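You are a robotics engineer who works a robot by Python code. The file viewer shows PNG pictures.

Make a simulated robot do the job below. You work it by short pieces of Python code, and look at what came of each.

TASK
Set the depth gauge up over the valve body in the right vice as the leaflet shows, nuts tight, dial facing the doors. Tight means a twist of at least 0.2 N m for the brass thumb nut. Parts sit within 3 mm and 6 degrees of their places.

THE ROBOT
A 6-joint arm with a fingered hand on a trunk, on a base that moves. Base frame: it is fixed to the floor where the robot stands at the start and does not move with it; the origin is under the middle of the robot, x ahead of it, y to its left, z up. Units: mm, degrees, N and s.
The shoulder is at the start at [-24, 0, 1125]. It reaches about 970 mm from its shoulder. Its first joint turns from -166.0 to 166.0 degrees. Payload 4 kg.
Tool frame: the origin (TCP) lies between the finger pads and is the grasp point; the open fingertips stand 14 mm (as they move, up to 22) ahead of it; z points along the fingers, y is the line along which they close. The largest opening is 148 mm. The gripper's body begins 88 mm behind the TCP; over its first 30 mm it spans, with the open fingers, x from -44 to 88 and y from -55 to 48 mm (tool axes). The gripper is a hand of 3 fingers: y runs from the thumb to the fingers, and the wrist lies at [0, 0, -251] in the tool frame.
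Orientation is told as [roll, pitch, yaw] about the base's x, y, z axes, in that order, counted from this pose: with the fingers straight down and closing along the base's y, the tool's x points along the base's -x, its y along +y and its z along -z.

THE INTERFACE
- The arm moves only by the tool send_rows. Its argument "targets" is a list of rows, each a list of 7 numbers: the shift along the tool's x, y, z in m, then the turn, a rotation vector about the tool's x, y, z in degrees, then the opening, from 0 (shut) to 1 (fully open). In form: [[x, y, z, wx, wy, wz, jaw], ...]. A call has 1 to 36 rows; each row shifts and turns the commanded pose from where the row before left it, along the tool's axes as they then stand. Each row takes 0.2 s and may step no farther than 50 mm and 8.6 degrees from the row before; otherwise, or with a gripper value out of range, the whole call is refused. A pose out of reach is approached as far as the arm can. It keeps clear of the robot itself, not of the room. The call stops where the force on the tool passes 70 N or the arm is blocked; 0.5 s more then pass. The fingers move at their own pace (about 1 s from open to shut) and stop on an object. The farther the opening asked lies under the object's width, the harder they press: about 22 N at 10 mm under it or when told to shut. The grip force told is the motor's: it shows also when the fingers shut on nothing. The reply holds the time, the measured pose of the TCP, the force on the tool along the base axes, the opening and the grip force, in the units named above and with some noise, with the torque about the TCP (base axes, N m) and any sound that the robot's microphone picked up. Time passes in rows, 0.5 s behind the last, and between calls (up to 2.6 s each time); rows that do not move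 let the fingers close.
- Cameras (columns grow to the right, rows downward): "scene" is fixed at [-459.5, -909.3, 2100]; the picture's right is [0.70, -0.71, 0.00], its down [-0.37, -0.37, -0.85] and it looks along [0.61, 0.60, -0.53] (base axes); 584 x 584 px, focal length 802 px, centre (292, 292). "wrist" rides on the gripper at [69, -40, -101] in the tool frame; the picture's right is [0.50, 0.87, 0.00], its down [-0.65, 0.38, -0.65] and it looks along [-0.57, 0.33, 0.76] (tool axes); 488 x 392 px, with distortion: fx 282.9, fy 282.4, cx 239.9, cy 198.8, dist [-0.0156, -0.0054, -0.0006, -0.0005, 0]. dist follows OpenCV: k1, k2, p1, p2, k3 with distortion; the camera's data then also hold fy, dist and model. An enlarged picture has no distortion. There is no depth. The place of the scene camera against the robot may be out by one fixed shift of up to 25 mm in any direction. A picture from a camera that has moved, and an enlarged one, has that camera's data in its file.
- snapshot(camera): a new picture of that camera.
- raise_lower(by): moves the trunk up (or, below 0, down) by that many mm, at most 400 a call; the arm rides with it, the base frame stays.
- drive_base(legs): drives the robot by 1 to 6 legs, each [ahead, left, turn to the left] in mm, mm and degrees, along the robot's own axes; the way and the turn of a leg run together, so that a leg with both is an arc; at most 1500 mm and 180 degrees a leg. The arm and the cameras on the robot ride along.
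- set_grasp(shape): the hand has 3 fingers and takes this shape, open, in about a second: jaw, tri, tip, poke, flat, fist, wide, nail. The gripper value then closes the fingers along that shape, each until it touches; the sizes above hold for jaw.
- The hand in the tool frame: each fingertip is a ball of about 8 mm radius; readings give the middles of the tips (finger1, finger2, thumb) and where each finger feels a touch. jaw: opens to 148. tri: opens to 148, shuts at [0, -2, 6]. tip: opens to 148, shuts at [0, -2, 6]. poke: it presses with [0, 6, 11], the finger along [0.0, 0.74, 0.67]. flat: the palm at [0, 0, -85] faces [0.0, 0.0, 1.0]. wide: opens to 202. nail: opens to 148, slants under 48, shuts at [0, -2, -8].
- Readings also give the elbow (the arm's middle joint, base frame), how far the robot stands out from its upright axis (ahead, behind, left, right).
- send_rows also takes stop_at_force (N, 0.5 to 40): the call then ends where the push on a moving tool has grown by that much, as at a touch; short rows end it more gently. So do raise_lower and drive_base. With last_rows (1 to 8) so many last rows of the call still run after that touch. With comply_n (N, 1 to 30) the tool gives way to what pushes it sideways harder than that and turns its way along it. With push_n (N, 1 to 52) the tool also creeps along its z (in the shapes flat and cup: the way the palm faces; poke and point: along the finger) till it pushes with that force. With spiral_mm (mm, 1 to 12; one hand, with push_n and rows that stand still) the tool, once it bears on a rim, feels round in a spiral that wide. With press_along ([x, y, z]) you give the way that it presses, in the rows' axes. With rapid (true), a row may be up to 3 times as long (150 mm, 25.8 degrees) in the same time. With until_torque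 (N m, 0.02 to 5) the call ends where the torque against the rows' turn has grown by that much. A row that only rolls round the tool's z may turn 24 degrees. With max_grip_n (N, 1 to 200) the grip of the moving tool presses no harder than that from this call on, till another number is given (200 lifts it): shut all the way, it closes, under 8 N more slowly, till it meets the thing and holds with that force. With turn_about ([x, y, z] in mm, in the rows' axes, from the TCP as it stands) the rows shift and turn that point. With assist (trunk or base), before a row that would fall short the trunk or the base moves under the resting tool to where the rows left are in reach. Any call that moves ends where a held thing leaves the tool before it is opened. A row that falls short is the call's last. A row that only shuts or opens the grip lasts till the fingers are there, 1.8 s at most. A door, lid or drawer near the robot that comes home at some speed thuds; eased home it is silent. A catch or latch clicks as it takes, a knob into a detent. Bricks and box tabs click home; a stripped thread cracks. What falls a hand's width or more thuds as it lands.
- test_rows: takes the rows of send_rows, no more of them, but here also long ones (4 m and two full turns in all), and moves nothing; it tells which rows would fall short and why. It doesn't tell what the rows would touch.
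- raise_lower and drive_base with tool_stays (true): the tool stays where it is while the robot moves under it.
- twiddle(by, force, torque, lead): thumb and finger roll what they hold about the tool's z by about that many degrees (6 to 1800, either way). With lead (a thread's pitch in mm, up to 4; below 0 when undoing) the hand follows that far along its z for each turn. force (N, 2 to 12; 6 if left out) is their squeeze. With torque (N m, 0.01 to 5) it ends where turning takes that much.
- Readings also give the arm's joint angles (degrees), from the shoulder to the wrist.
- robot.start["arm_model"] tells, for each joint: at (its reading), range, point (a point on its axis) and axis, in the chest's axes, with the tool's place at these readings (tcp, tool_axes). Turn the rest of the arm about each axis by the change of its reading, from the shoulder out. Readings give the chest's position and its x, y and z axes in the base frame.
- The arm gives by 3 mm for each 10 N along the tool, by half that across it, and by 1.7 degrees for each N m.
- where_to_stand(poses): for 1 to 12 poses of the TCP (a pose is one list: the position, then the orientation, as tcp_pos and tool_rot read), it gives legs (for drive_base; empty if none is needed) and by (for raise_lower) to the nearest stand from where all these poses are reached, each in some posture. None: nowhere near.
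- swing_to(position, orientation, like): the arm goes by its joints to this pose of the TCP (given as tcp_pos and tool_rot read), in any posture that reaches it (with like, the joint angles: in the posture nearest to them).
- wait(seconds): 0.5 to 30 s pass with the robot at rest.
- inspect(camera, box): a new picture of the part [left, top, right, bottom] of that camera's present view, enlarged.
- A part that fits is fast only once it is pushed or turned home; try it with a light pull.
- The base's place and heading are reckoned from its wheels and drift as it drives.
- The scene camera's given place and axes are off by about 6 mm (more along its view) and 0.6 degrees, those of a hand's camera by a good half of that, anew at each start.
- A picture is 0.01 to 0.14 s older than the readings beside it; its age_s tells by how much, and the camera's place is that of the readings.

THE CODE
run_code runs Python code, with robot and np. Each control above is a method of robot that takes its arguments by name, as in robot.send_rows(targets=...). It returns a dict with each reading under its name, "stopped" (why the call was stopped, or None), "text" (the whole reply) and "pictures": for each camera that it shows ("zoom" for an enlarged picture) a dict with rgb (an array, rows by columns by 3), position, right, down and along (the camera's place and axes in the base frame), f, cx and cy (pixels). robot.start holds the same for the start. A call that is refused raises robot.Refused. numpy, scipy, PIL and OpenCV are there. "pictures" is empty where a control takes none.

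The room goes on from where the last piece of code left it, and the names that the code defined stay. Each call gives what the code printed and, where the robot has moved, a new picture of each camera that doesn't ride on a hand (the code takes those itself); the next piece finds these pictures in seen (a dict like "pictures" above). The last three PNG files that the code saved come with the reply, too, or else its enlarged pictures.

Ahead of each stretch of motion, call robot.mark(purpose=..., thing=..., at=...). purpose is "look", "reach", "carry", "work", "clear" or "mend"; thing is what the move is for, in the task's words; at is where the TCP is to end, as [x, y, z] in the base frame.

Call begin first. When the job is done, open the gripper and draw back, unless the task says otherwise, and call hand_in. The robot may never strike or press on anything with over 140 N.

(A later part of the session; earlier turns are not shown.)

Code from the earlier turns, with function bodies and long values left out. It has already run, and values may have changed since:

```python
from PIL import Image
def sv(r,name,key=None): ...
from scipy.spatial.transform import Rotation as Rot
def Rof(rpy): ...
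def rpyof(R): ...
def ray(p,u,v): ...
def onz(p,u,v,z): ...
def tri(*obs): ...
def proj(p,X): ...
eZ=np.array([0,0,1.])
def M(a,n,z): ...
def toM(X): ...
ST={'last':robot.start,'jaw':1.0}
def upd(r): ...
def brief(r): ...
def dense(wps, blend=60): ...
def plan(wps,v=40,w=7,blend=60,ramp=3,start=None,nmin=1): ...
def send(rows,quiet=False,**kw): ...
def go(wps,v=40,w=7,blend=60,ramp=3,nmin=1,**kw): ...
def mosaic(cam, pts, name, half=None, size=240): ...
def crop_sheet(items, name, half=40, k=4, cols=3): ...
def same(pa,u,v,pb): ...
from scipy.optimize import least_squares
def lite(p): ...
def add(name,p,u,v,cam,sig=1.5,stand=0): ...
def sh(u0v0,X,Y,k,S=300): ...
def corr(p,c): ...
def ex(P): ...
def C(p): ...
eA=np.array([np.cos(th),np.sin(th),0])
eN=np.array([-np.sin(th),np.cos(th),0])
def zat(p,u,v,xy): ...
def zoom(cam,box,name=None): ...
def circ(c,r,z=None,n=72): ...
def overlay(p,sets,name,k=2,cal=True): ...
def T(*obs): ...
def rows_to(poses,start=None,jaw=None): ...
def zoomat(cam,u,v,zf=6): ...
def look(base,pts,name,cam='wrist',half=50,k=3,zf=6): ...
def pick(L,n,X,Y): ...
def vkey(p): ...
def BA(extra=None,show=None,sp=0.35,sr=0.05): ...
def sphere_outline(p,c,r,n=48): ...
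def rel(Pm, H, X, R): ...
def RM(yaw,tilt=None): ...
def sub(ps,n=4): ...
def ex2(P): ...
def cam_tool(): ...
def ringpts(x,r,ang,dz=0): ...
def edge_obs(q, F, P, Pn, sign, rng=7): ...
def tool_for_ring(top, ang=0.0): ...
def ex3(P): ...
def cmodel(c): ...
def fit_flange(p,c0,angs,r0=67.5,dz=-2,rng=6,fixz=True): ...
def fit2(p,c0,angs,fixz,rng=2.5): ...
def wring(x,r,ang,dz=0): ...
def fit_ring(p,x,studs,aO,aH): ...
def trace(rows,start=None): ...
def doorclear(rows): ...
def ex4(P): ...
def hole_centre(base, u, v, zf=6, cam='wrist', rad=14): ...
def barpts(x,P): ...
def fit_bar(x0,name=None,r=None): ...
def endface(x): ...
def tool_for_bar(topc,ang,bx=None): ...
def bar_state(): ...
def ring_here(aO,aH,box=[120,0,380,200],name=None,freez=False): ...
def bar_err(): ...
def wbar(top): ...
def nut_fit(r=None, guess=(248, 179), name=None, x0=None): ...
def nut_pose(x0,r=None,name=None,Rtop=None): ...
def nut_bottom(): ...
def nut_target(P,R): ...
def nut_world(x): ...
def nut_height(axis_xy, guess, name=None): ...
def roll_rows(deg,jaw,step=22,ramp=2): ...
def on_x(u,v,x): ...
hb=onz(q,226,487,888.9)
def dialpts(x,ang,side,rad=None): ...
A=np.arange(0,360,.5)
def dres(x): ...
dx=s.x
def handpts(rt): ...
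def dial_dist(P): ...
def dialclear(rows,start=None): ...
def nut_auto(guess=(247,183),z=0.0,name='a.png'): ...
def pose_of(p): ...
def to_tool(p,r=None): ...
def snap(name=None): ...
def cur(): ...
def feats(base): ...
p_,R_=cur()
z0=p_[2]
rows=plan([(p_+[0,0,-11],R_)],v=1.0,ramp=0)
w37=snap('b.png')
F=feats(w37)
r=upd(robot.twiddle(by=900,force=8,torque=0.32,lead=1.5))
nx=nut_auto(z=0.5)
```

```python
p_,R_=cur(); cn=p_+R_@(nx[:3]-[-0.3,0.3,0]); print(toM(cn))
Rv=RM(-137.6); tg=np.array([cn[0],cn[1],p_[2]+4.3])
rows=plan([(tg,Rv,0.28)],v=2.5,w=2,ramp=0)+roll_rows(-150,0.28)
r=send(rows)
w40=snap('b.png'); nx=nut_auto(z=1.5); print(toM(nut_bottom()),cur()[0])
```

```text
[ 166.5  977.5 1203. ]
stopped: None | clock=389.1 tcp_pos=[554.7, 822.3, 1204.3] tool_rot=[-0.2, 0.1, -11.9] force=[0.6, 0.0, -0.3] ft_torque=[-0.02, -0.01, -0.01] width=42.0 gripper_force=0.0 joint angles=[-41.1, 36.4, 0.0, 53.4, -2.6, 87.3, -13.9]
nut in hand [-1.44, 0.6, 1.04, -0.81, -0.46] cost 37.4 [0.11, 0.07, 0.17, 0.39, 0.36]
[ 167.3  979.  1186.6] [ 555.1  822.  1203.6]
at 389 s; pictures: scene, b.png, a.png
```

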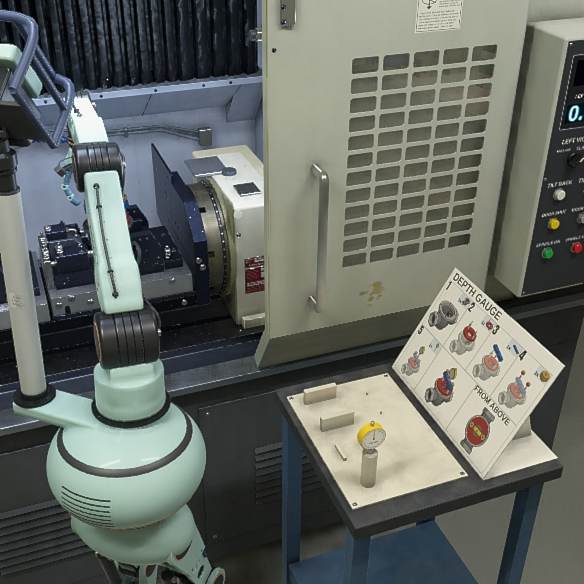

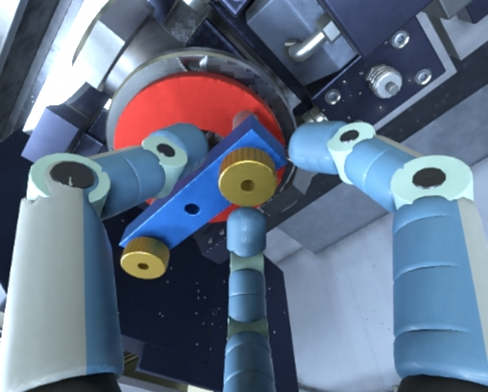

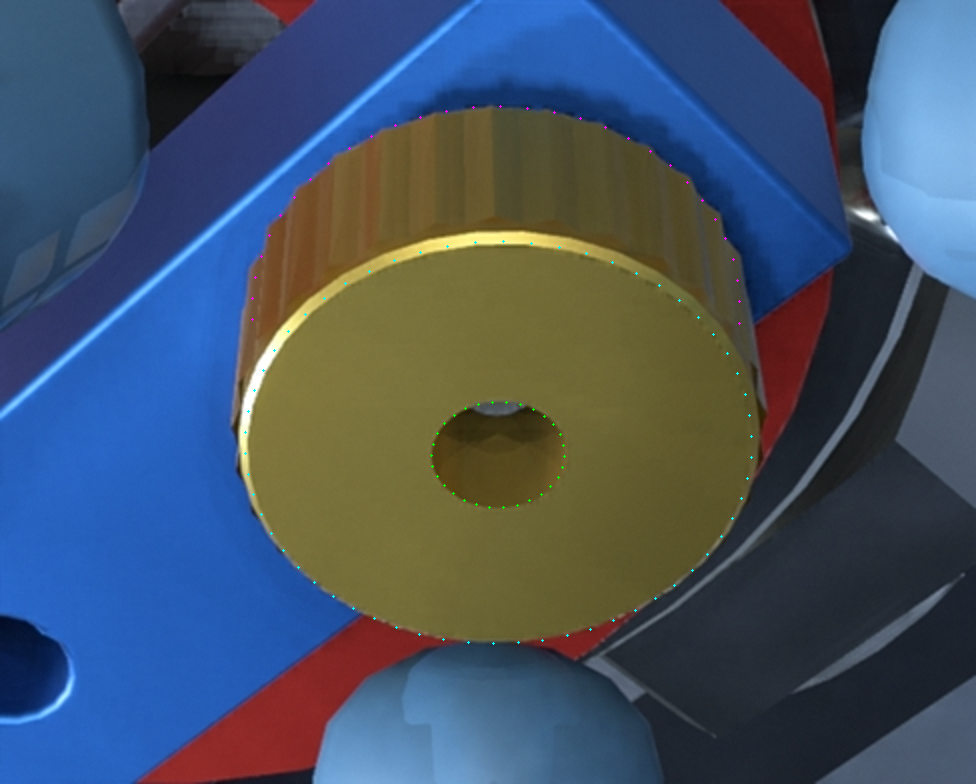

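```python
r=send([[-0.0007,0,0,0,0,0,0.2]]+[[0,0,0,0,0,0,0.05]]*3); print(r['fingertips'],r.get('touch'))
r=send(roll_rows(48,0.05,step=4,ramp=0),until_torque=0.3); print(r['text'])
```

```text
stopped: None | clock=390.7 tcp_pos=[554.2, 822.1, 1205.2] tool_rot=[-0.2, 0.1, -12.0] force=[-0.3, 1.8, -0.6] ft_torque=[0.0, 0.01, 0.01] width=29.4 gripper_force=15.7 joint angles=[-41.0, 36.5, 0.0, 53.2, -2.6, 87.4, -13.8]
[[15.7, 9.1, 4.0], [-16.0, 9.1, 4.3], [0.0, -18.2, 4.1]] [[11.0, 5.4, 4.3], [-12.1, 5.3, 4.3], [-0.6, -13.4, 4.5]]
stopped: stopped in row 10: the torque grew by the amount asked; the commanded pose is now the measured one | clock=393.8 tcp_pos=[555.4, 823.9, 1204.4] tool_rot=[-0.3, -0.1, -41.6] force=[-1.2, 1.7, -0.1] ft_torque=[0.0, 0.02, 0.28] width=29.4 gripper_force=22.0 joint angles=[-41.0, 36.8, 0.0, 52.5, -2.6, 87.8, 15.9]
clock: 393.8
tcp_pos: [555.4, 823.9, 1204.4]
tool_rot: [-0.3, -0.1, -41.6]
force: [-1.2, 1.7, -0.1]
ft_torque: [0.0, 0.02, 0.28]
width: 29.4
gripper_force: 22.0
shape: tip
fingertips: [[13.5, 10.1, 2.9], [-15.0, 11.0, 4.8], [0.0, -18.2, 4.1]]
touch: [[8.9, 7.3, 2.7], [-10.8, 7.6, 3.7], [0.6, -13.3, 4.0]]
joint angles: [-41.0, 36.8, 0.0, 52.5, -2.6, 87.8, 15.9]
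elbow: [405.1, 512.8, 1433.8]
joints allow a turn about the tool's z of: [150.0, -180.0]
trunk travel left (down, up): [-316.0, 1.0]
robot x, y, heading: [280.8, 277.5, 23.2]
stands out: [524.0, 260.0, 463.0, 260.0]
chest position: [248.2, 263.9, 1170.8]
chest axes: [[0.9167, 0.3937, -0.0685], [-0.3947, 0.9188, -0.0002], [0.0629, 0.0273, 0.9976]]
stopped in row 10: the torque grew by the amount asked; the commanded pose is now the measured one
at 394 s; pictures: scene
```

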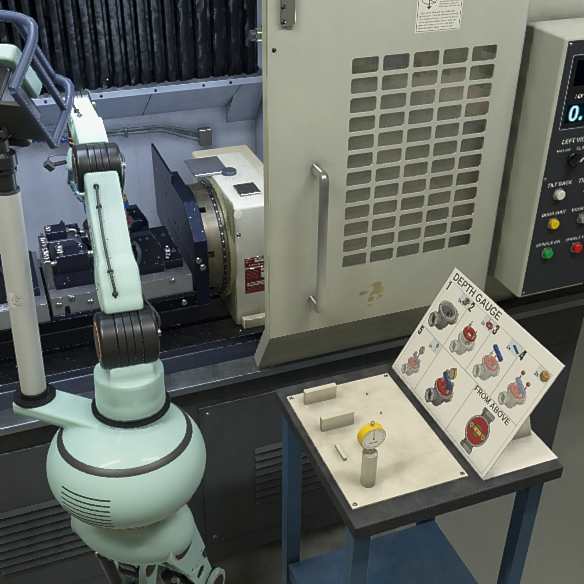

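```python
r=send(roll_rows(14,0.05,step=2,ramp=0),until_torque=0.08); print(r['fingertips'],r.get('touch'),r['text'].split('chest axes')[1])
p_,R_=cur()
robot.mark(purpose='clear',thing='second brass thumb nut',at=[float(v) for v in p_+M(10,-10,42)])
rows=[[0,0,0,0,0,0,0.2],[0,0,-0.001,0,0,0,0.34]]; ST['jaw']=0.34
rows+=plan([(p_+[0,0,30],R_,0.42),(p_+M(15,-15,42),R_,0.5)],v=18,ramp=2,blend=10,start=(p_+[0,0,1],R_))
r=send(rows)
w41=snap('a.png')
```

```text
stopped: stopped in row 3: the torque grew by the amount asked; the commanded pose is now the measured one | clock=394.9 tcp_pos=[555.7, 824.2, 1204.3] tool_rot=[-0.2, -0.2, -44.5] force=[-0.8, 1.0, 0.8] ft_torque=[-0.02, -0.01, 0.32] width=29.4 gripper_force=22.3 joint angles=[-41.0, 37.0, 0.0, 52.2, -2.6, 88.0, 18.7]
[[13.9, 8.8, 2.8], [-14.1, 9.6, 4.2], [0.0, -18.2, 4.1]] [[10.2, 6.6, 2.7], [-10.3, 7.7, 3.7], [0.1, -12.9, 4.2]] : [[0.9167, 0.3937, -0.0686], [-0.3946, 0.9188, -0.0002], [0.063, 0.0272, 0.9976]]
stopped in row 3: the torque grew by the amount asked; the commanded pose is now the measured one
stopped: None | clock=396.8 tcp_pos=[563.4, 802.1, 1249.3] tool_rot=[-0.2, -0.1, -44.9] force=[0.1, -0.5, -0.3] ft_torque=[0.0, -0.03, 0.02] width=73.6 gripper_force=0.0 joint angles=[-39.6, 34.6, 0.0, 49.1, -2.5, 93.5, 17.6]
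at 397 s; pictures: scene, a.png
```

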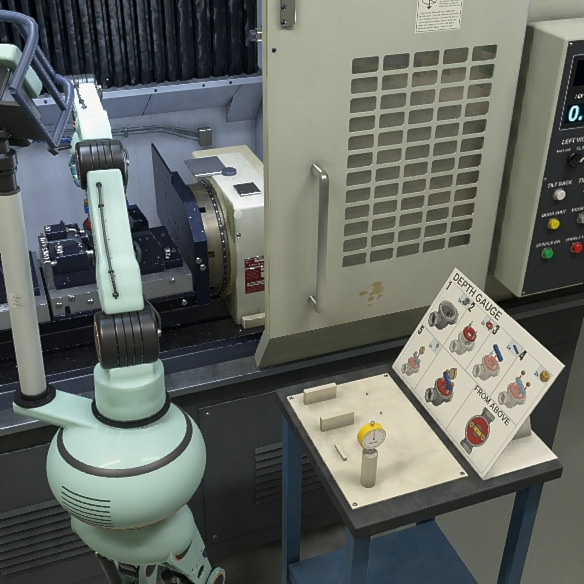

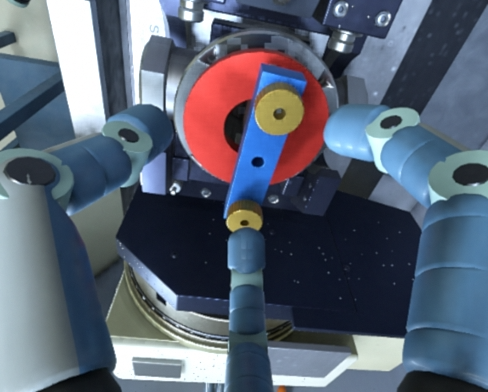

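```python
hs=[hole_centre(w41,279,113,rad=9),hole_centre(w41,258,162,rad=9),hole_centre(w41,244,222,rad=6)]
crop_sheet([(h[0],h[1],h[2],'') for h in hs],'a.png',half=75,k=2)
nL,CH,nR=[onz(C(h[0]),h[1],h[2],z) for h,z in zip(hs,(1204.0,1188,1204.0))]; d=toM(nR-nL)
print(toM(nL),toM(CH),toM(nR),np.degrees(np.arctan2(d[1],d[0])),np.linalg.norm(d))
TAU=22
def Rd(psi,tau=None):
    tau=TAU if tau is None else tau
    return Rot.from_euler('z',psi,degrees=True).as_matrix()@Rot.from_rotvec(-np.radians(tau)*eN).as_matrix()@RM(0)
def dpose(c,psi,tau=None):
    R=Rd(psi,tau); return np.array(c)+[0,0,4]-5*R[:,2]+7*R[:,1],R
DC=M(560,68.3,1019)
def show_test(ps,n=3):
    t=robot.test_rows(targets=rows_to(sub([cur()]+ps,n)[1:]))['text'].split('\n')[0]; print(t[:200])
out=[(M(235,760,1240),RM(-10)),(M(365,480,1195),Rd(-3,5)),(M(500,200,1130),Rd(-3,18)),dpose(DC,-3)]
back=[dpose(DC+[0,0,100],-3),dpose(M(480,270,1140),10),dpose(M(395,490,1170),35),dpose(M(290,720,1290),45),dpose(M(215,900,1335),45),dpose(M(209.5,976,1330),45),dpose(M(209.5,976,1233),30),dpose(M(209.5,976,1233),0)]
show_test(out+back)
```

```text
[ 166.2  977.4 1204. ] [ 208.9  975.1 1188. ] [ 252.6  973.8 1204. ] -2.3786163537212914 86.50971666951791
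would fall short: row 8, 9, 10, 11, 12, 13, 14, 15, 16, 17, 18, 19, 20 (row 8: the arm would meet the robot's body; short by 88.0 mm and 4.0 degrees; another posture of the arm reaches the last pose;
at 397 s; pictures: scene, a.png
```

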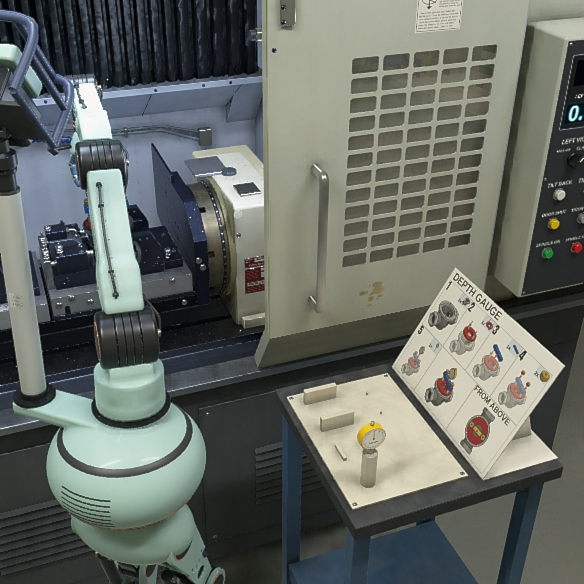

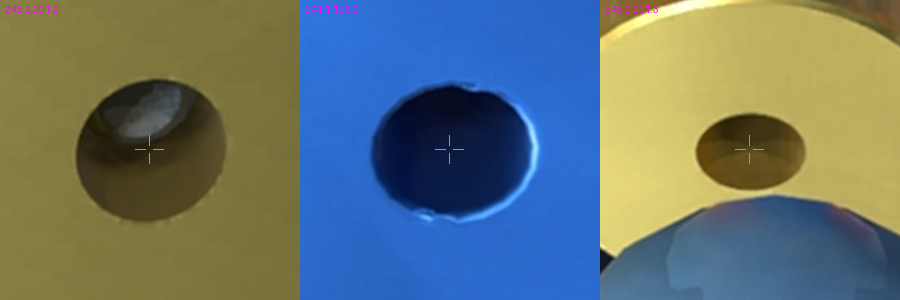

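```python
out=[(M(235,760,1240),RM(-20)),(M(365,480,1195),RM(-20)),(M(560,235,1150),Rd(-10,3)),dpose(DC+[-20*eA[0],-20*eA[1],65],-3,18),dpose(DC,-3)]
show_test(out)
back=[dpose(DC+[0,0,100],-3),(M(555,245,1160),Rd(-3,4)),(M(365,480,1200),Rd(10,0)),(M(285,720,1300),Rd(35,8)),dpose(M(215,880,1338),45),dpose(M(209.5,976,1330),45),dpose(M(209.5,976,1233),30),dpose(M(209.5,976,1233),0)]
show_test(out+back,n=2)
```

```text
every row is in reach
every row is in reach
at 397 s; pictures: scene
```

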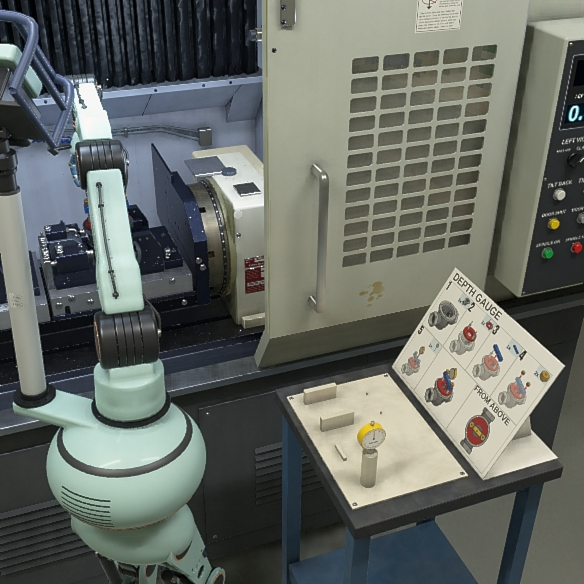

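```python
gD,RD=dpose(DC,-3); preD=gD-RD[:,2]*62
wps=[(M(235,760,1242),RM(-20),0.5),(M(365,480,1195),RM(-20),0.5),(M(555,240,1150),Rd(-10,4),0.5),(preD-RD[:,2]*35+M(0,8,0),Rd(-3,21),0.5),(preD,RD,0.5)]
rows=plan(wps,v=45,w=7,blend=[130,130,80,25])
print(len(rows),robot.test_rows(targets=rows)['text'].split('\n')[0],doorclear(rows),dialclear(rows)[-10:])
robot.mark(purpose='reach',thing='dial gauge',at=[float(v) for v in preD])
r=send(rows); w42=snap('a.png'); print(toM(cur()[0])-toM(preD))
sd5=zoom('scene',[330,385,420,475],'b.png')
```

```text
26 every row is in reach 156 [267 227 187 146 107  75  57  50  36  32]
stopped: None | clock=402.3 tcp_pos=[517.6, -150.2, 1080.6] tool_rot=[-0.1, -21.9, -27.6] force=[0.2, 0.7, 0.0] ft_torque=[0.03, -0.01, -0.01] width=73.6 gripper_force=0.0 joint angles=[92.1, 15.2, 0.0, 117.7, 33.0, 34.5, -156.0]
[-0.1  0.4 -4. ]
at 402 s; pictures: scene, a.png, b.png
```

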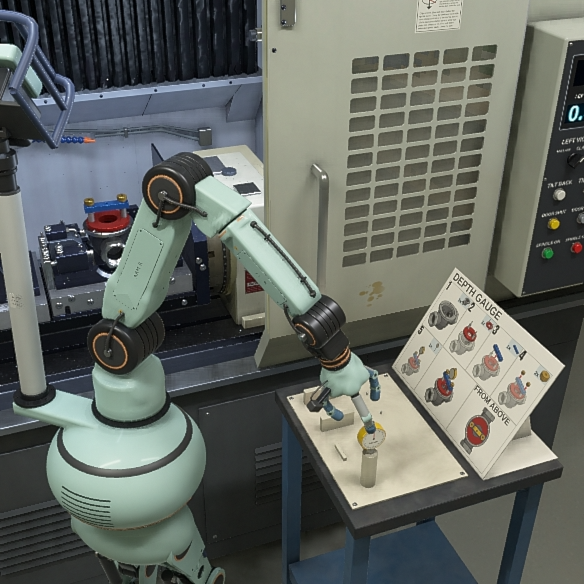

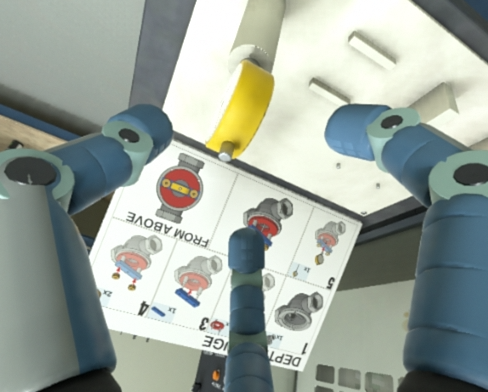

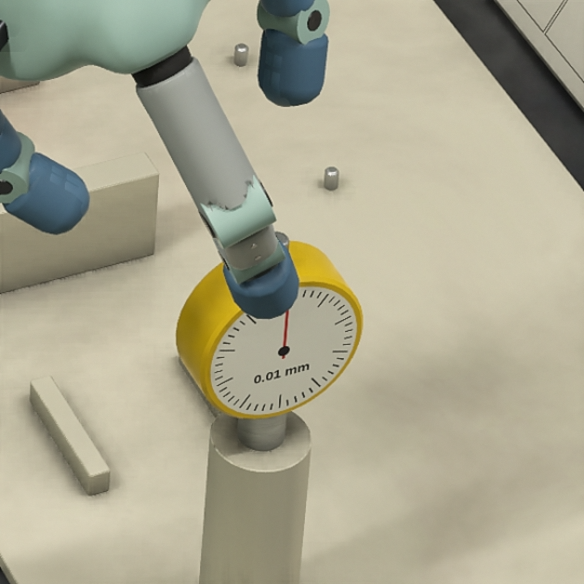

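```python
wd=zoom('wrist',[160,20,330,180]); 
overlay(wd,[dialpts(dx,A[::8],1),dialpts(dx,A[::8],-1),circ(hb,16,974),circ(hb,4,1055.2,n=20),circ(hb,7.5,974,n=30)],'a.png',k=3)
lf=zoom('wrist',[225,185,365,297],'b.png')
```

```text
at 402 s; pictures: a.png, b.png
```

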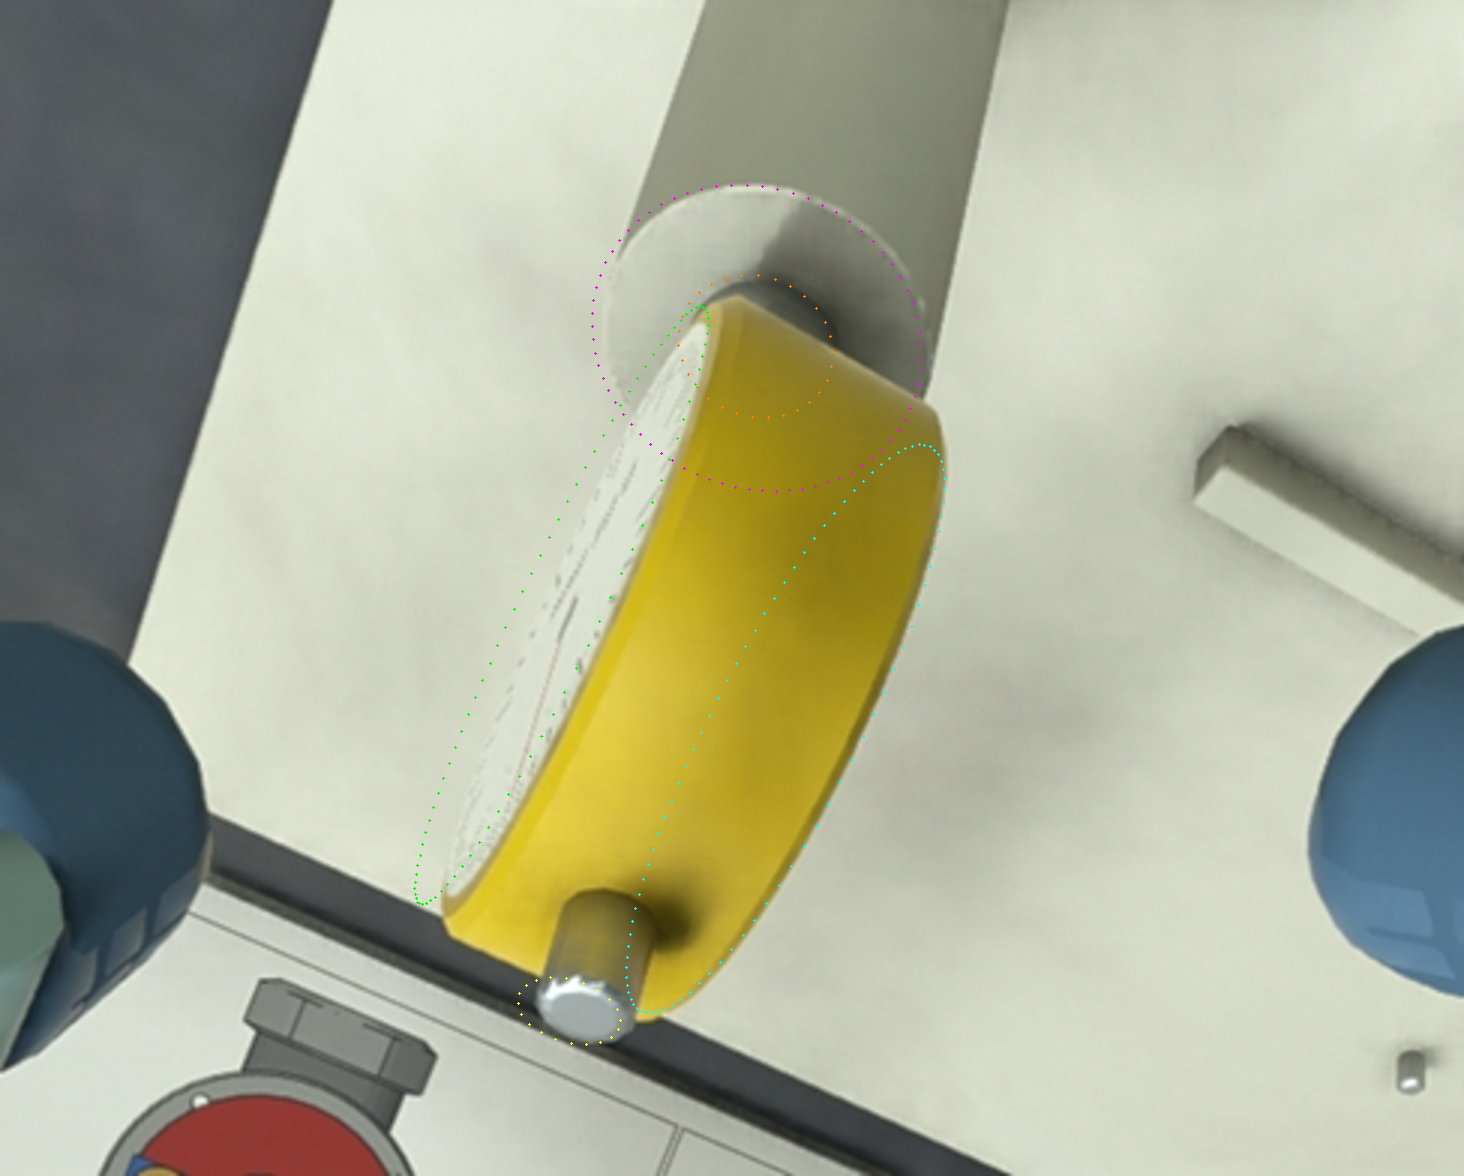

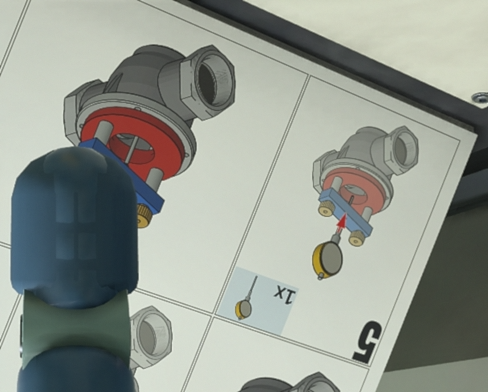

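```python
q=C(wd)
fw=(np.array([(705,325),(709,350),(688,430),(652,530),(598,660),(540,778),(482,868),(455,897),(448,875),(632,425),(680,345)],float)+.5)/3-.5
bw=(np.array([(945,470),(915,610),(870,720),(810,830),(740,940),(680,1005),(930,408)],float)+.5)/3-.5
capc=onz(q,586/3-.33,1013/3-.33,1055.2); holc=onz(q,767/3-.33,338/3-.33,974); print(toM(capc),toM(holc))
def dres2(x):
    F=proj(q,dialpts(x,A,1,x[6]));B=proj(q,dialpts(np.r_[x[:3],x[3]-3,x[4:]],A,-1))
    return np.r_[[np.linalg.norm(F-p,axis=1).min() for p in fw],[np.linalg.norm(B-p,axis=1).min() for p in bw],(x[4:6]-(capc+holc)[:2]/2)/.3,(x[0]-1019)/.5]
s=least_squares(dres2,[1019,-90,27.3,20.5,*((capc+holc)[:2]/2),24.8],diff_step=1e-5); dx2=s.x; print(np.round(dx2,1),s.cost,toM([dx2[4],dx2[5],0]))
overlay(wd,[dialpts(dx2,A[::8],1,dx2[6]),dialpts(np.r_[dx2[:3],dx2[3]-3,dx2[4:]],A[::8],-1)],'a.png',k=2)
```

```text
[ 558.2   68.7 1055.2] [557.3  68.  974. ]
[1019.2  -90.9   28.    20.8  536.4 -167.8   25. ] 5.669819813453737 [557.8  68.7   0. ]
at 402 s; pictures: a.png
```

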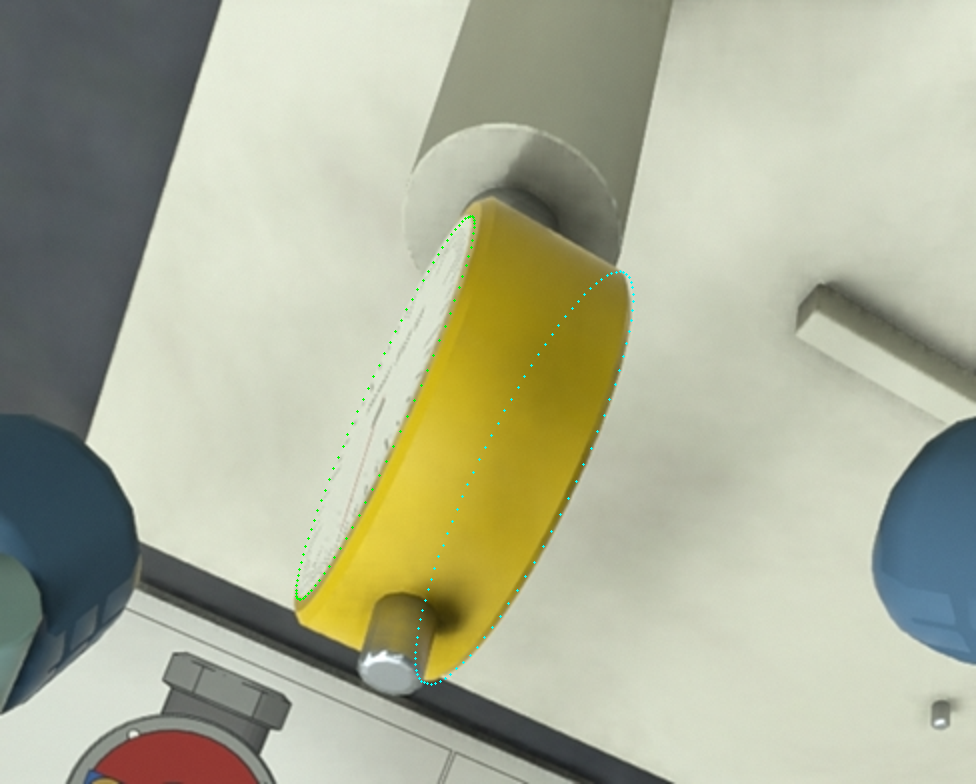

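```python
DC=np.array([dx2[4],dx2[5],dx2[0]])
gD,RD=dpose(DC-[0,0,2],-1)
robot.mark(purpose='reach',thing='dial gauge',at=[float(v) for v in gD])
r=go([(gD-RD[:,2]*35,RD,0.48),(gD,RD,0.46)],v=5,ramp=0,blend=15,stop_at_force=3)
w43=snap('a.png'); print(toM(cur()[0])-toM(gD),r['fingertips'],r.get('touch'))
sd6=zoom('scene',[330,385,420,475],'b.png')
```

```text
stopped: None | clock=405.1 tcp_pos=[537.3, -158.5, 1027.3] tool_rot=[0.4, -22.0, -25.3] force=[-0.3, -0.1, -0.3] ft_torque=[0.02, 0.02, -0.01] width=69.3 gripper_force=0.0 joint angles=[90.1, 22.8, 0.0, 117.0, 40.1, 29.4, -164.5]
[0.2 1.6 1.9] [[36.7, 21.7, 5.5], [-37.3, 22.4, 6.2], [-0.1, -43.1, 5.6]] None
at 405 s; pictures: scene, a.png, b.png
```

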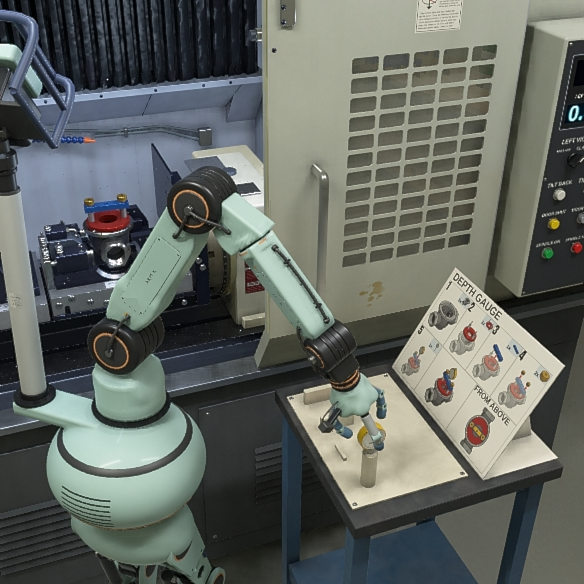

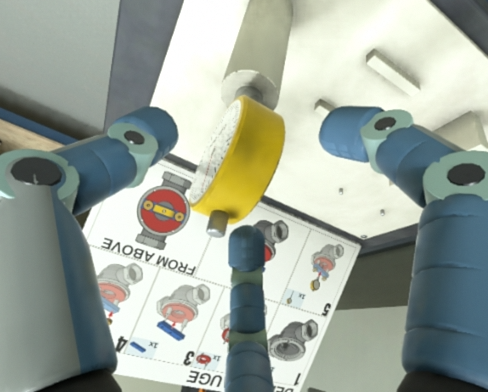

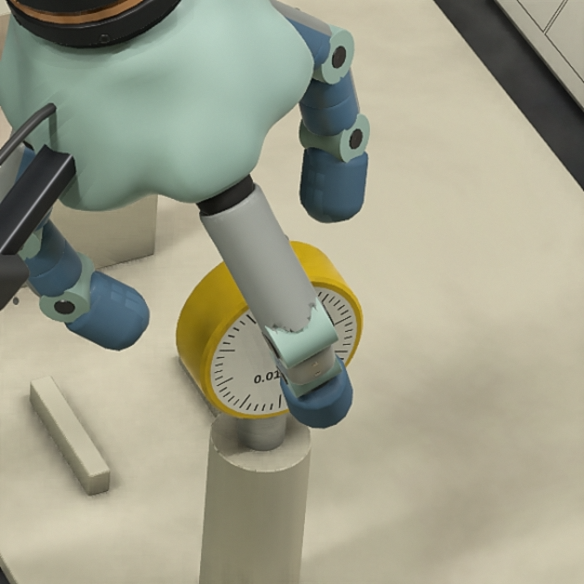

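```python
L=look(w43,{'cap':(215,232)},'a.png',half=75,k=2)
p_,R_=cur(); capc=onz(C(w43),215,232,1055.2); cT=R_.T@(capc-[0,0,36]-p_); print('dial centre in tool',cT)
want=np.array([0.75,-7,6.9]); d=cT-want; print(d)
rows=[[d[0]/1000*.8,d[1]/1000*.8,d[2]/1000*.8,0,0,0,0.36],[0,0,0,0,0,0,0.27],[0,0,0,0,0,0,0.21],[0,0,0,0,0,0,0.15],[0,0,0,0,0,0,0.15],[0,0,0,0,0,0,0.15]]
r=send(rows); print(r['fingertips'],r.get('touch'))
w44=snap('b.png')
```

```text
dial centre in tool [  3.7 -10.1   7.7]
[ 3.  -3.1  0.8]
stopped: None | clock=407.8 tcp_pos=[534.2, -160.4, 1026.5] tool_rot=[0.2, -22.0, -25.3] force=[0.2, 0.4, 1.3] ft_torque=[-0.02, 0.01, -0.01] width=28.1 gripper_force=15.4 joint angles=[90.6, 22.9, 0.0, 117.0, 40.4, 29.4, -165.2]
[[7.7, 8.4, 1.2], [-8.4, 8.0, 1.0], [0.1, -22.9, 5.4]] [[7.6, 2.0, 4.7], [-7.6, 2.0, 3.8], [0.2, -17.4, 5.1]]
at 408 s; pictures: scene, a.png, b.png
```

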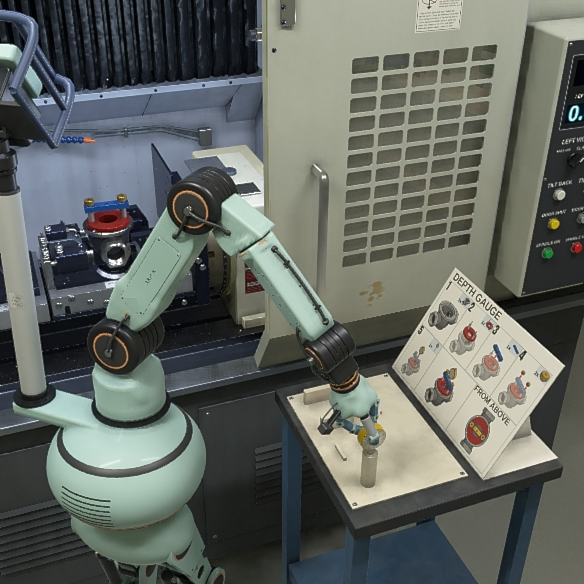

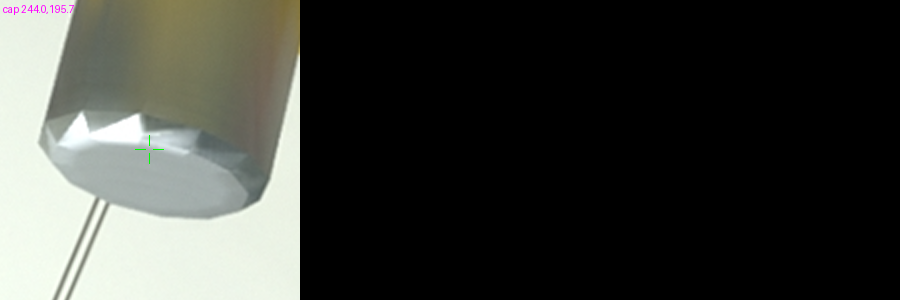

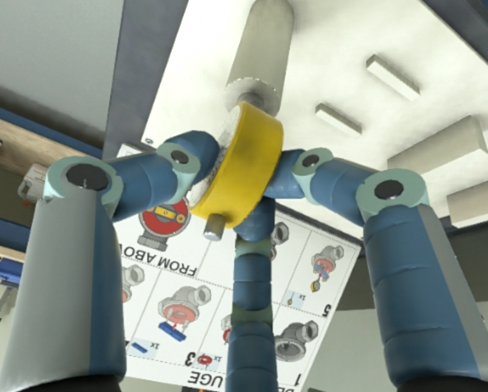

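```python
p_,R_=cur()
robot.mark(purpose='carry',thing='dial gauge',at=[float(v) for v in p_+[0,0,100]])
rows=plan([(p_+[0,0,100],R_)],v=12,ramp=3); print(robot.test_rows(targets=rows)['text'].split('\n')[0])
r=send(rows); print(r['fingertips'],r.get('touch'))
w45=snap('a.png')
sd7=zoom('scene',[325,370,425,470],'b.png')
```

```text
every row is in reach
stopped: None | clock=410.5 tcp_pos=[533.5, -160.7, 1126.0] tool_rot=[0.2, -22.0, -25.3] force=[-0.3, -0.4, -1.2] ft_torque=[0.02, 0.02, 0.02] width=28.0 gripper_force=13.0 joint angles=[91.6, 13.9, 0.0, 110.7, 28.5, 42.6, -151.6]
[[9.5, 7.2, 2.0], [-10.6, 6.9, 2.6], [0.1, -22.9, 5.4]] [[10.1, 1.4, 5.0], [-9.5, 1.9, 2.5], [-0.5, -17.8, 4.7]]
at 410 s; pictures: scene, a.png, b.png
```

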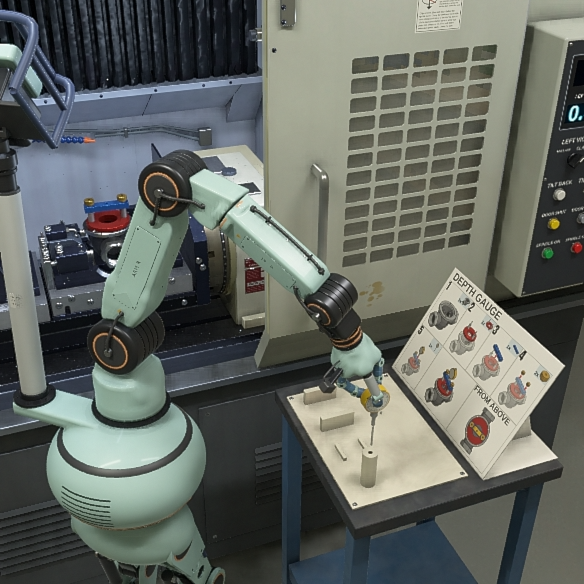

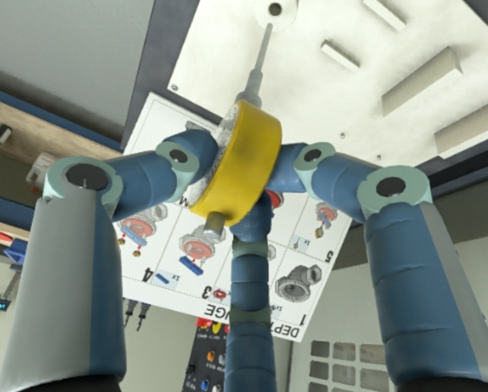

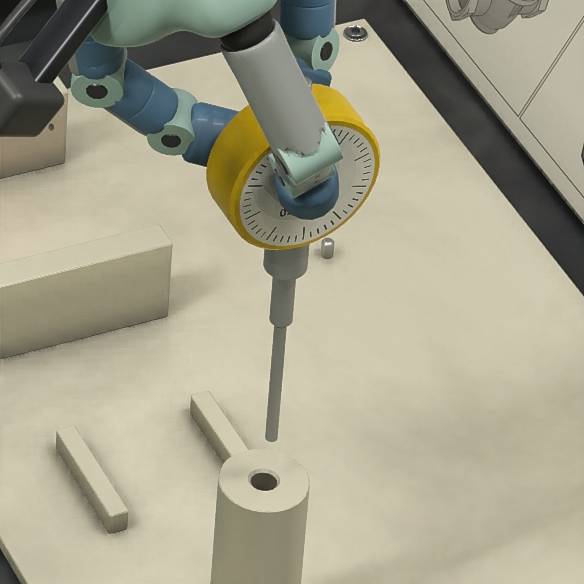

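```python
wz=zoom('wrist',[200,0,330,104]); Image.fromarray(wz['rgb']).resize((1464,1176),Image.BICUBIC).save('a.png')
ss=zoom('scene',[350,408,398,456]); Image.fromarray(ss['rgb']).resize((1168,1168),Image.BICUBIC).save('b.png')
L=look(w45,{'cap':(211,236)},'c.png',half=100,k=2)
```

```text
at 410 s; pictures: a.png, b.png, c.png
```

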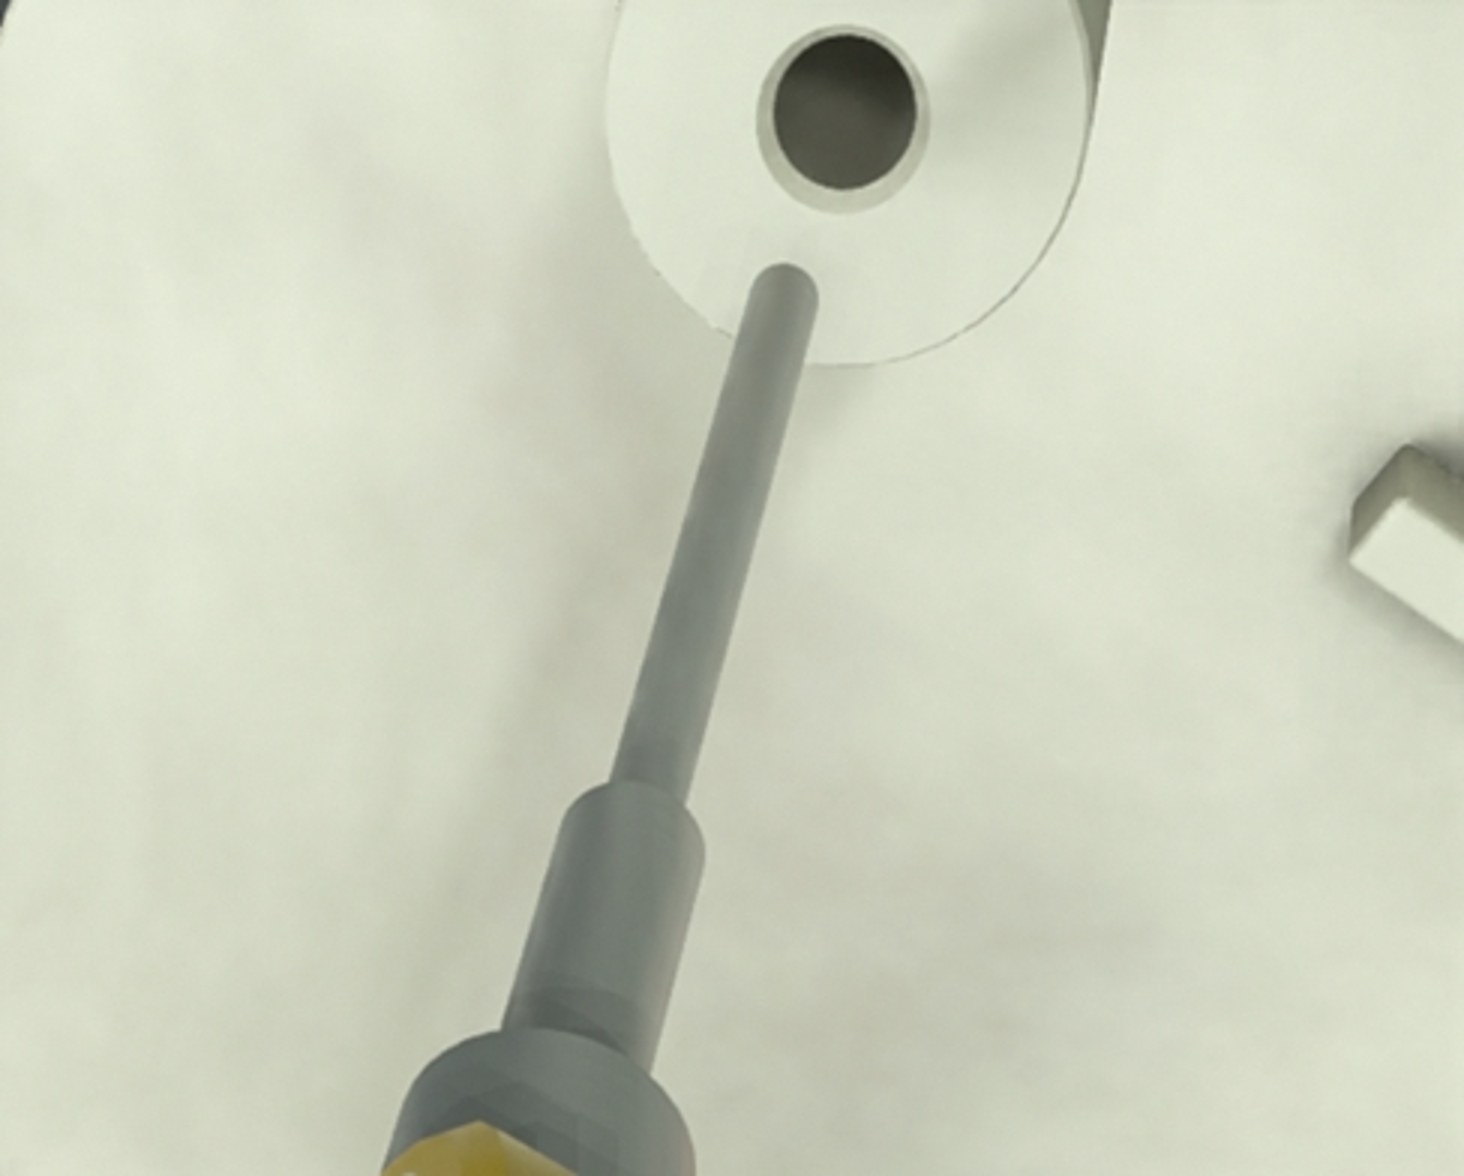

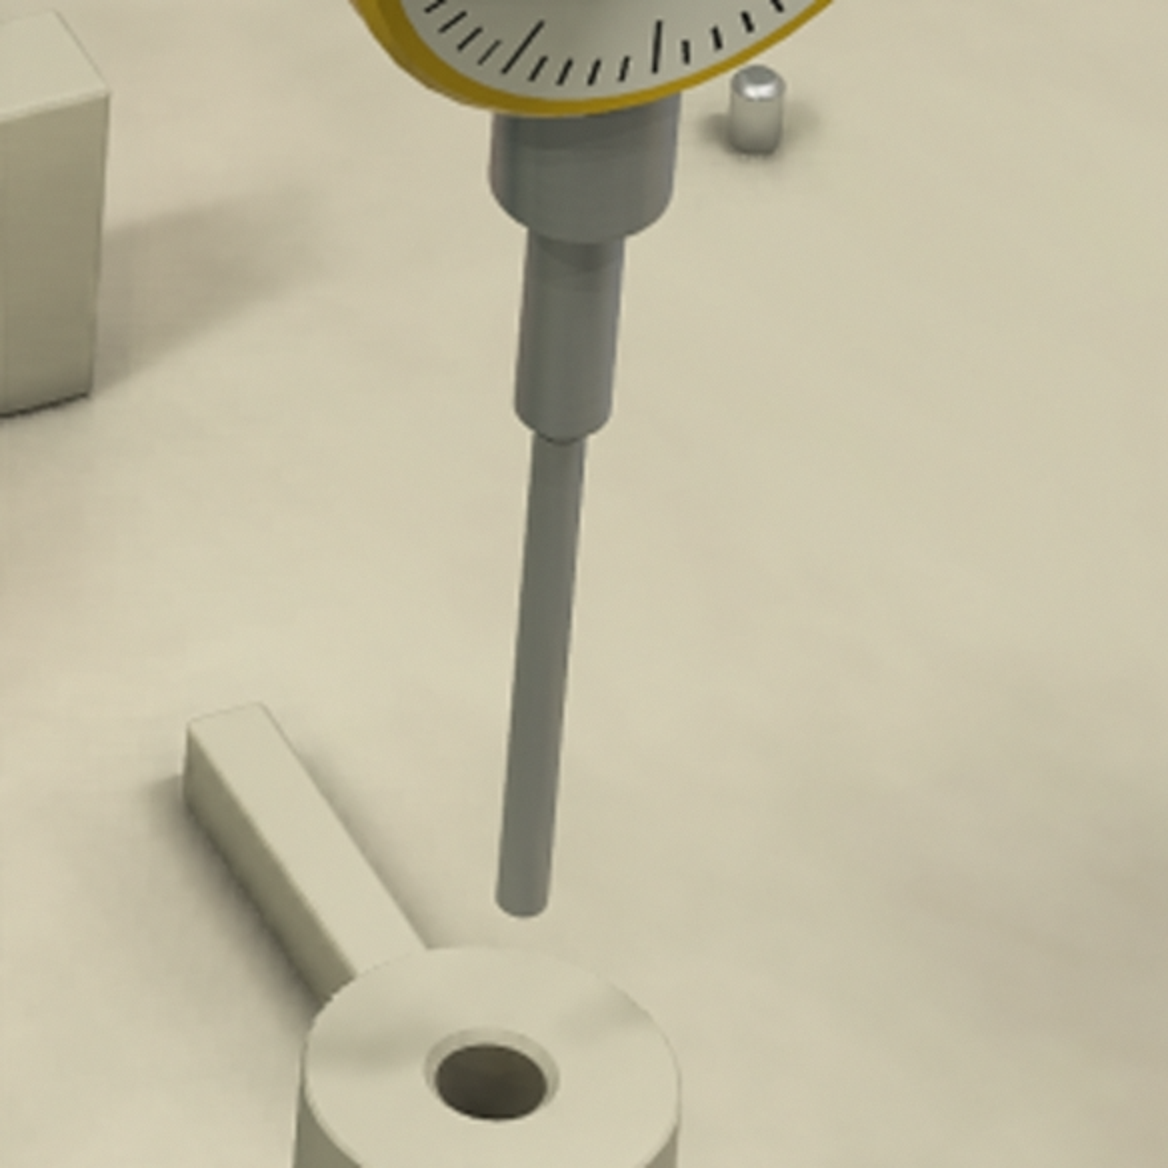

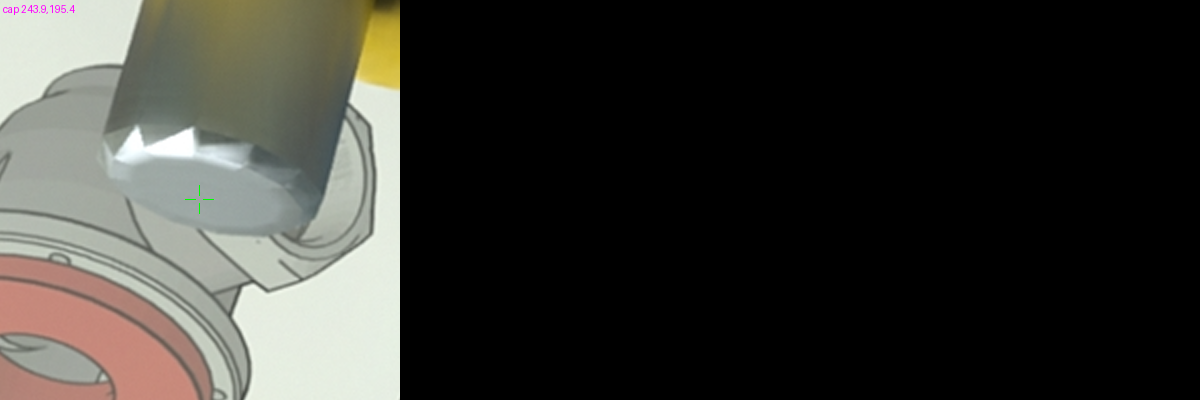

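```python
W3=lambda x,y:((x+.5)/3-.5,(y+.5)/3-.5); S2=lambda x,y:((x+.5)/2-.5,(y+.5)/2-.5)
qs=C(ss); qw=C(wz)
hh,e=tri((qw,*W3(843,119)),(qs,*S2(492,1073))); print('holder hole',toM(hh),e)
# tie the scene camera to the wrist view at the holder's hole
hw=onz(qw,*W3(843,119),974); o,d=ray(qs,*S2(492,1073)); sft=hw-(o+d*((hw-o)@d)); qs2=dict(qs); qs2['position']=qs['position']+sft; print(sft)
G={}
for n,a_,b_ in [('tip',(784,299),(523,899)),('stem',(634,850),(563,407)),('collar',(548,1150),(581,180))]:
    X,e=tri((qw,*W3(*a_)),(qs2,*S2(*b_))); G[n]=X; print(n,toM(X),np.round(e,2))
print('holder',toM(hw))
p_,R_=cur()
o=pick(L,'cap',206,195); dz=G['stem'][2]-G['tip'][2]
capw=onz(C(o[0]),o[1],o[2],1055.2+99.7); print('cap',toM(capw))
for n in G: print(n,R_.T@(G[n]-p_))
print('cap',R_.T@(capw-p_))
print('px widths: rod',52/2/qs['f']*((G['tip']-qs['position'])@qs['along']),'stem',97/2/qs['f']*((G['tip']-qs['position'])@qs['along']))
```

```text
holder hole [558.1  68.4 974.1] [0.973035748503309, 0.9730357485031043]
[-1.5  1.  -0.7]
tip [558.3  67.8 993.5] [0. 0.]
stem [ 557.6   66.5 1048.3] [0.1 0.1]
collar [ 556.9   65.6 1073.1] [0.1 0.1]
holder [557.   68.4 974. ]
cap [ 551.5   62.1 1154.9]
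tip [ 44.3  -6.4 124. ]
stem [24.5 -7.4 72.9]
collar [15.9 -8.2 49.7]
cap [ -9.6 -11.3 -28.3]
px widths: rod 4.3310048027107735 stem 8.078989728133559
at 410 s; pictures: none, as the robot has not moved
```

```python
tipT=R_.T@(G['tip']-p_); axT=R_.T@(G['tip']-G['collar']); axT/=np.linalg.norm(axT)
def gauge_R(psi,ax=None):
    a_=axT if ax is None else ax
    n=np.array([0,-1.,0]); n-=a_*(n@a_); n/=np.linalg.norm(n); Bt=np.array([a_,n,np.cross(a_,n)]).T
    nw=-(np.cos(np.radians(psi))*eN-np.sin(np.radians(psi))*eA); Bw=np.array([-eZ,nw,np.cross(-eZ,nw)]).T
    return Bw@Bt.T
def gauge_pose(tip,psi):
    R=gauge_R(psi); return np.array(tip)-R@tipT,R
CH=M(209.2,975.5,1188)
pa,Ra_=gauge_pose(CH+[0,0,14],45); print(toM(pa),rpyof(Ra_))
wps=[(p_+M(5,25,20),Rd(-2,19)),(M(555,245,1160),Rd(-3,4)),(M(365,480,1200),Rd(10,0)),(M(280,720,1305),Rd(35,10)),gauge_pose(CH+M(3,-70,36),45),(pa,Ra_)]
rows=plan(wps,v=40,w=5,blend=[20,100,130,110,40])
print(len(rows),robot.test_rows(targets=rows[:36])['text'].split('\n')[0],doorclear(rows))
print([np.round(toM(p+R@tipT)).astype(int).tolist() for p,R in trace(rows)])
```

```text
[ 200.6  980.1 1333.5] [ -1.4 -20.9  21.1]
29 every row is in reach 154
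[[558, 73, 998], [556, 88, 1009], [549, 121, 1017], [539, 160, 1021], [527, 200, 1027], [509, 237, 1033], [488, 272, 1039], [464, 303, 1045], [438, 333, 1051], [413, 362, 1056], [388, 392, 1062], [365, 422, 1069], [345, 453, 1078], [328, 485, 1088], [314, 518, 1099], [302, 551, 1112], [293, 585, 1126], [285, 619, 1140], [277, 654, 1154], [268, 690, 1166], [259, 726, 1178], [249, 764, 1189], [240, 801, 1198], [230, 840, 1208], [220, 878, 1217], [213, 918, 1218], [210, 950, 1210], [209, 969, 1204], [209, 975, 1202]]
at 410 s; pictures: scene
```

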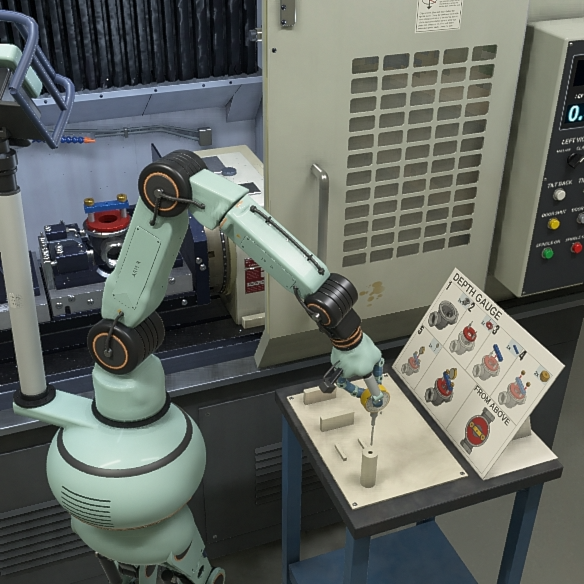

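```python
robot.mark(purpose='carry',thing='dial gauge',at=[float(v) for v in pa])
r=send(rows); print(r['fingertips'],r.get('touch'))
w46=snap('a.png'); print(toM(cur()[0])-toM(pa))
wz2_=zoom('wrist',[200,0,330,104]); Image.fromarray(wz2_['rgb']).resize((1464,1176),Image.BICUBIC).save('b.png')
L=look(w46,{'cap':(211,236)},'c.png',half=100,k=2)
```

```text
stopped: None | clock=416.6 tcp_pos=[587.3, 813.3, 1329.5] tool_rot=[-1.7, -20.7, 21.1] force=[0.3, -0.5, -1.4] ft_torque=[0.02, 0.01, 0.01] width=27.9 gripper_force=12.8 joint angles=[-45.0, 28.3, 0.0, 49.2, -19.0, 86.5, -43.9]
[[11.2, 7.5, 2.3], [-11.3, 6.1, 3.3], [0.1, -22.9, 5.4]] [[11.1, 2.4, 4.3], [-10.0, 1.2, 3.6], [-0.7, -18.9, 5.3]]
[-0.8  3.9 -3.3]
at 417 s; pictures: scene, a.png, b.png, c.png
```

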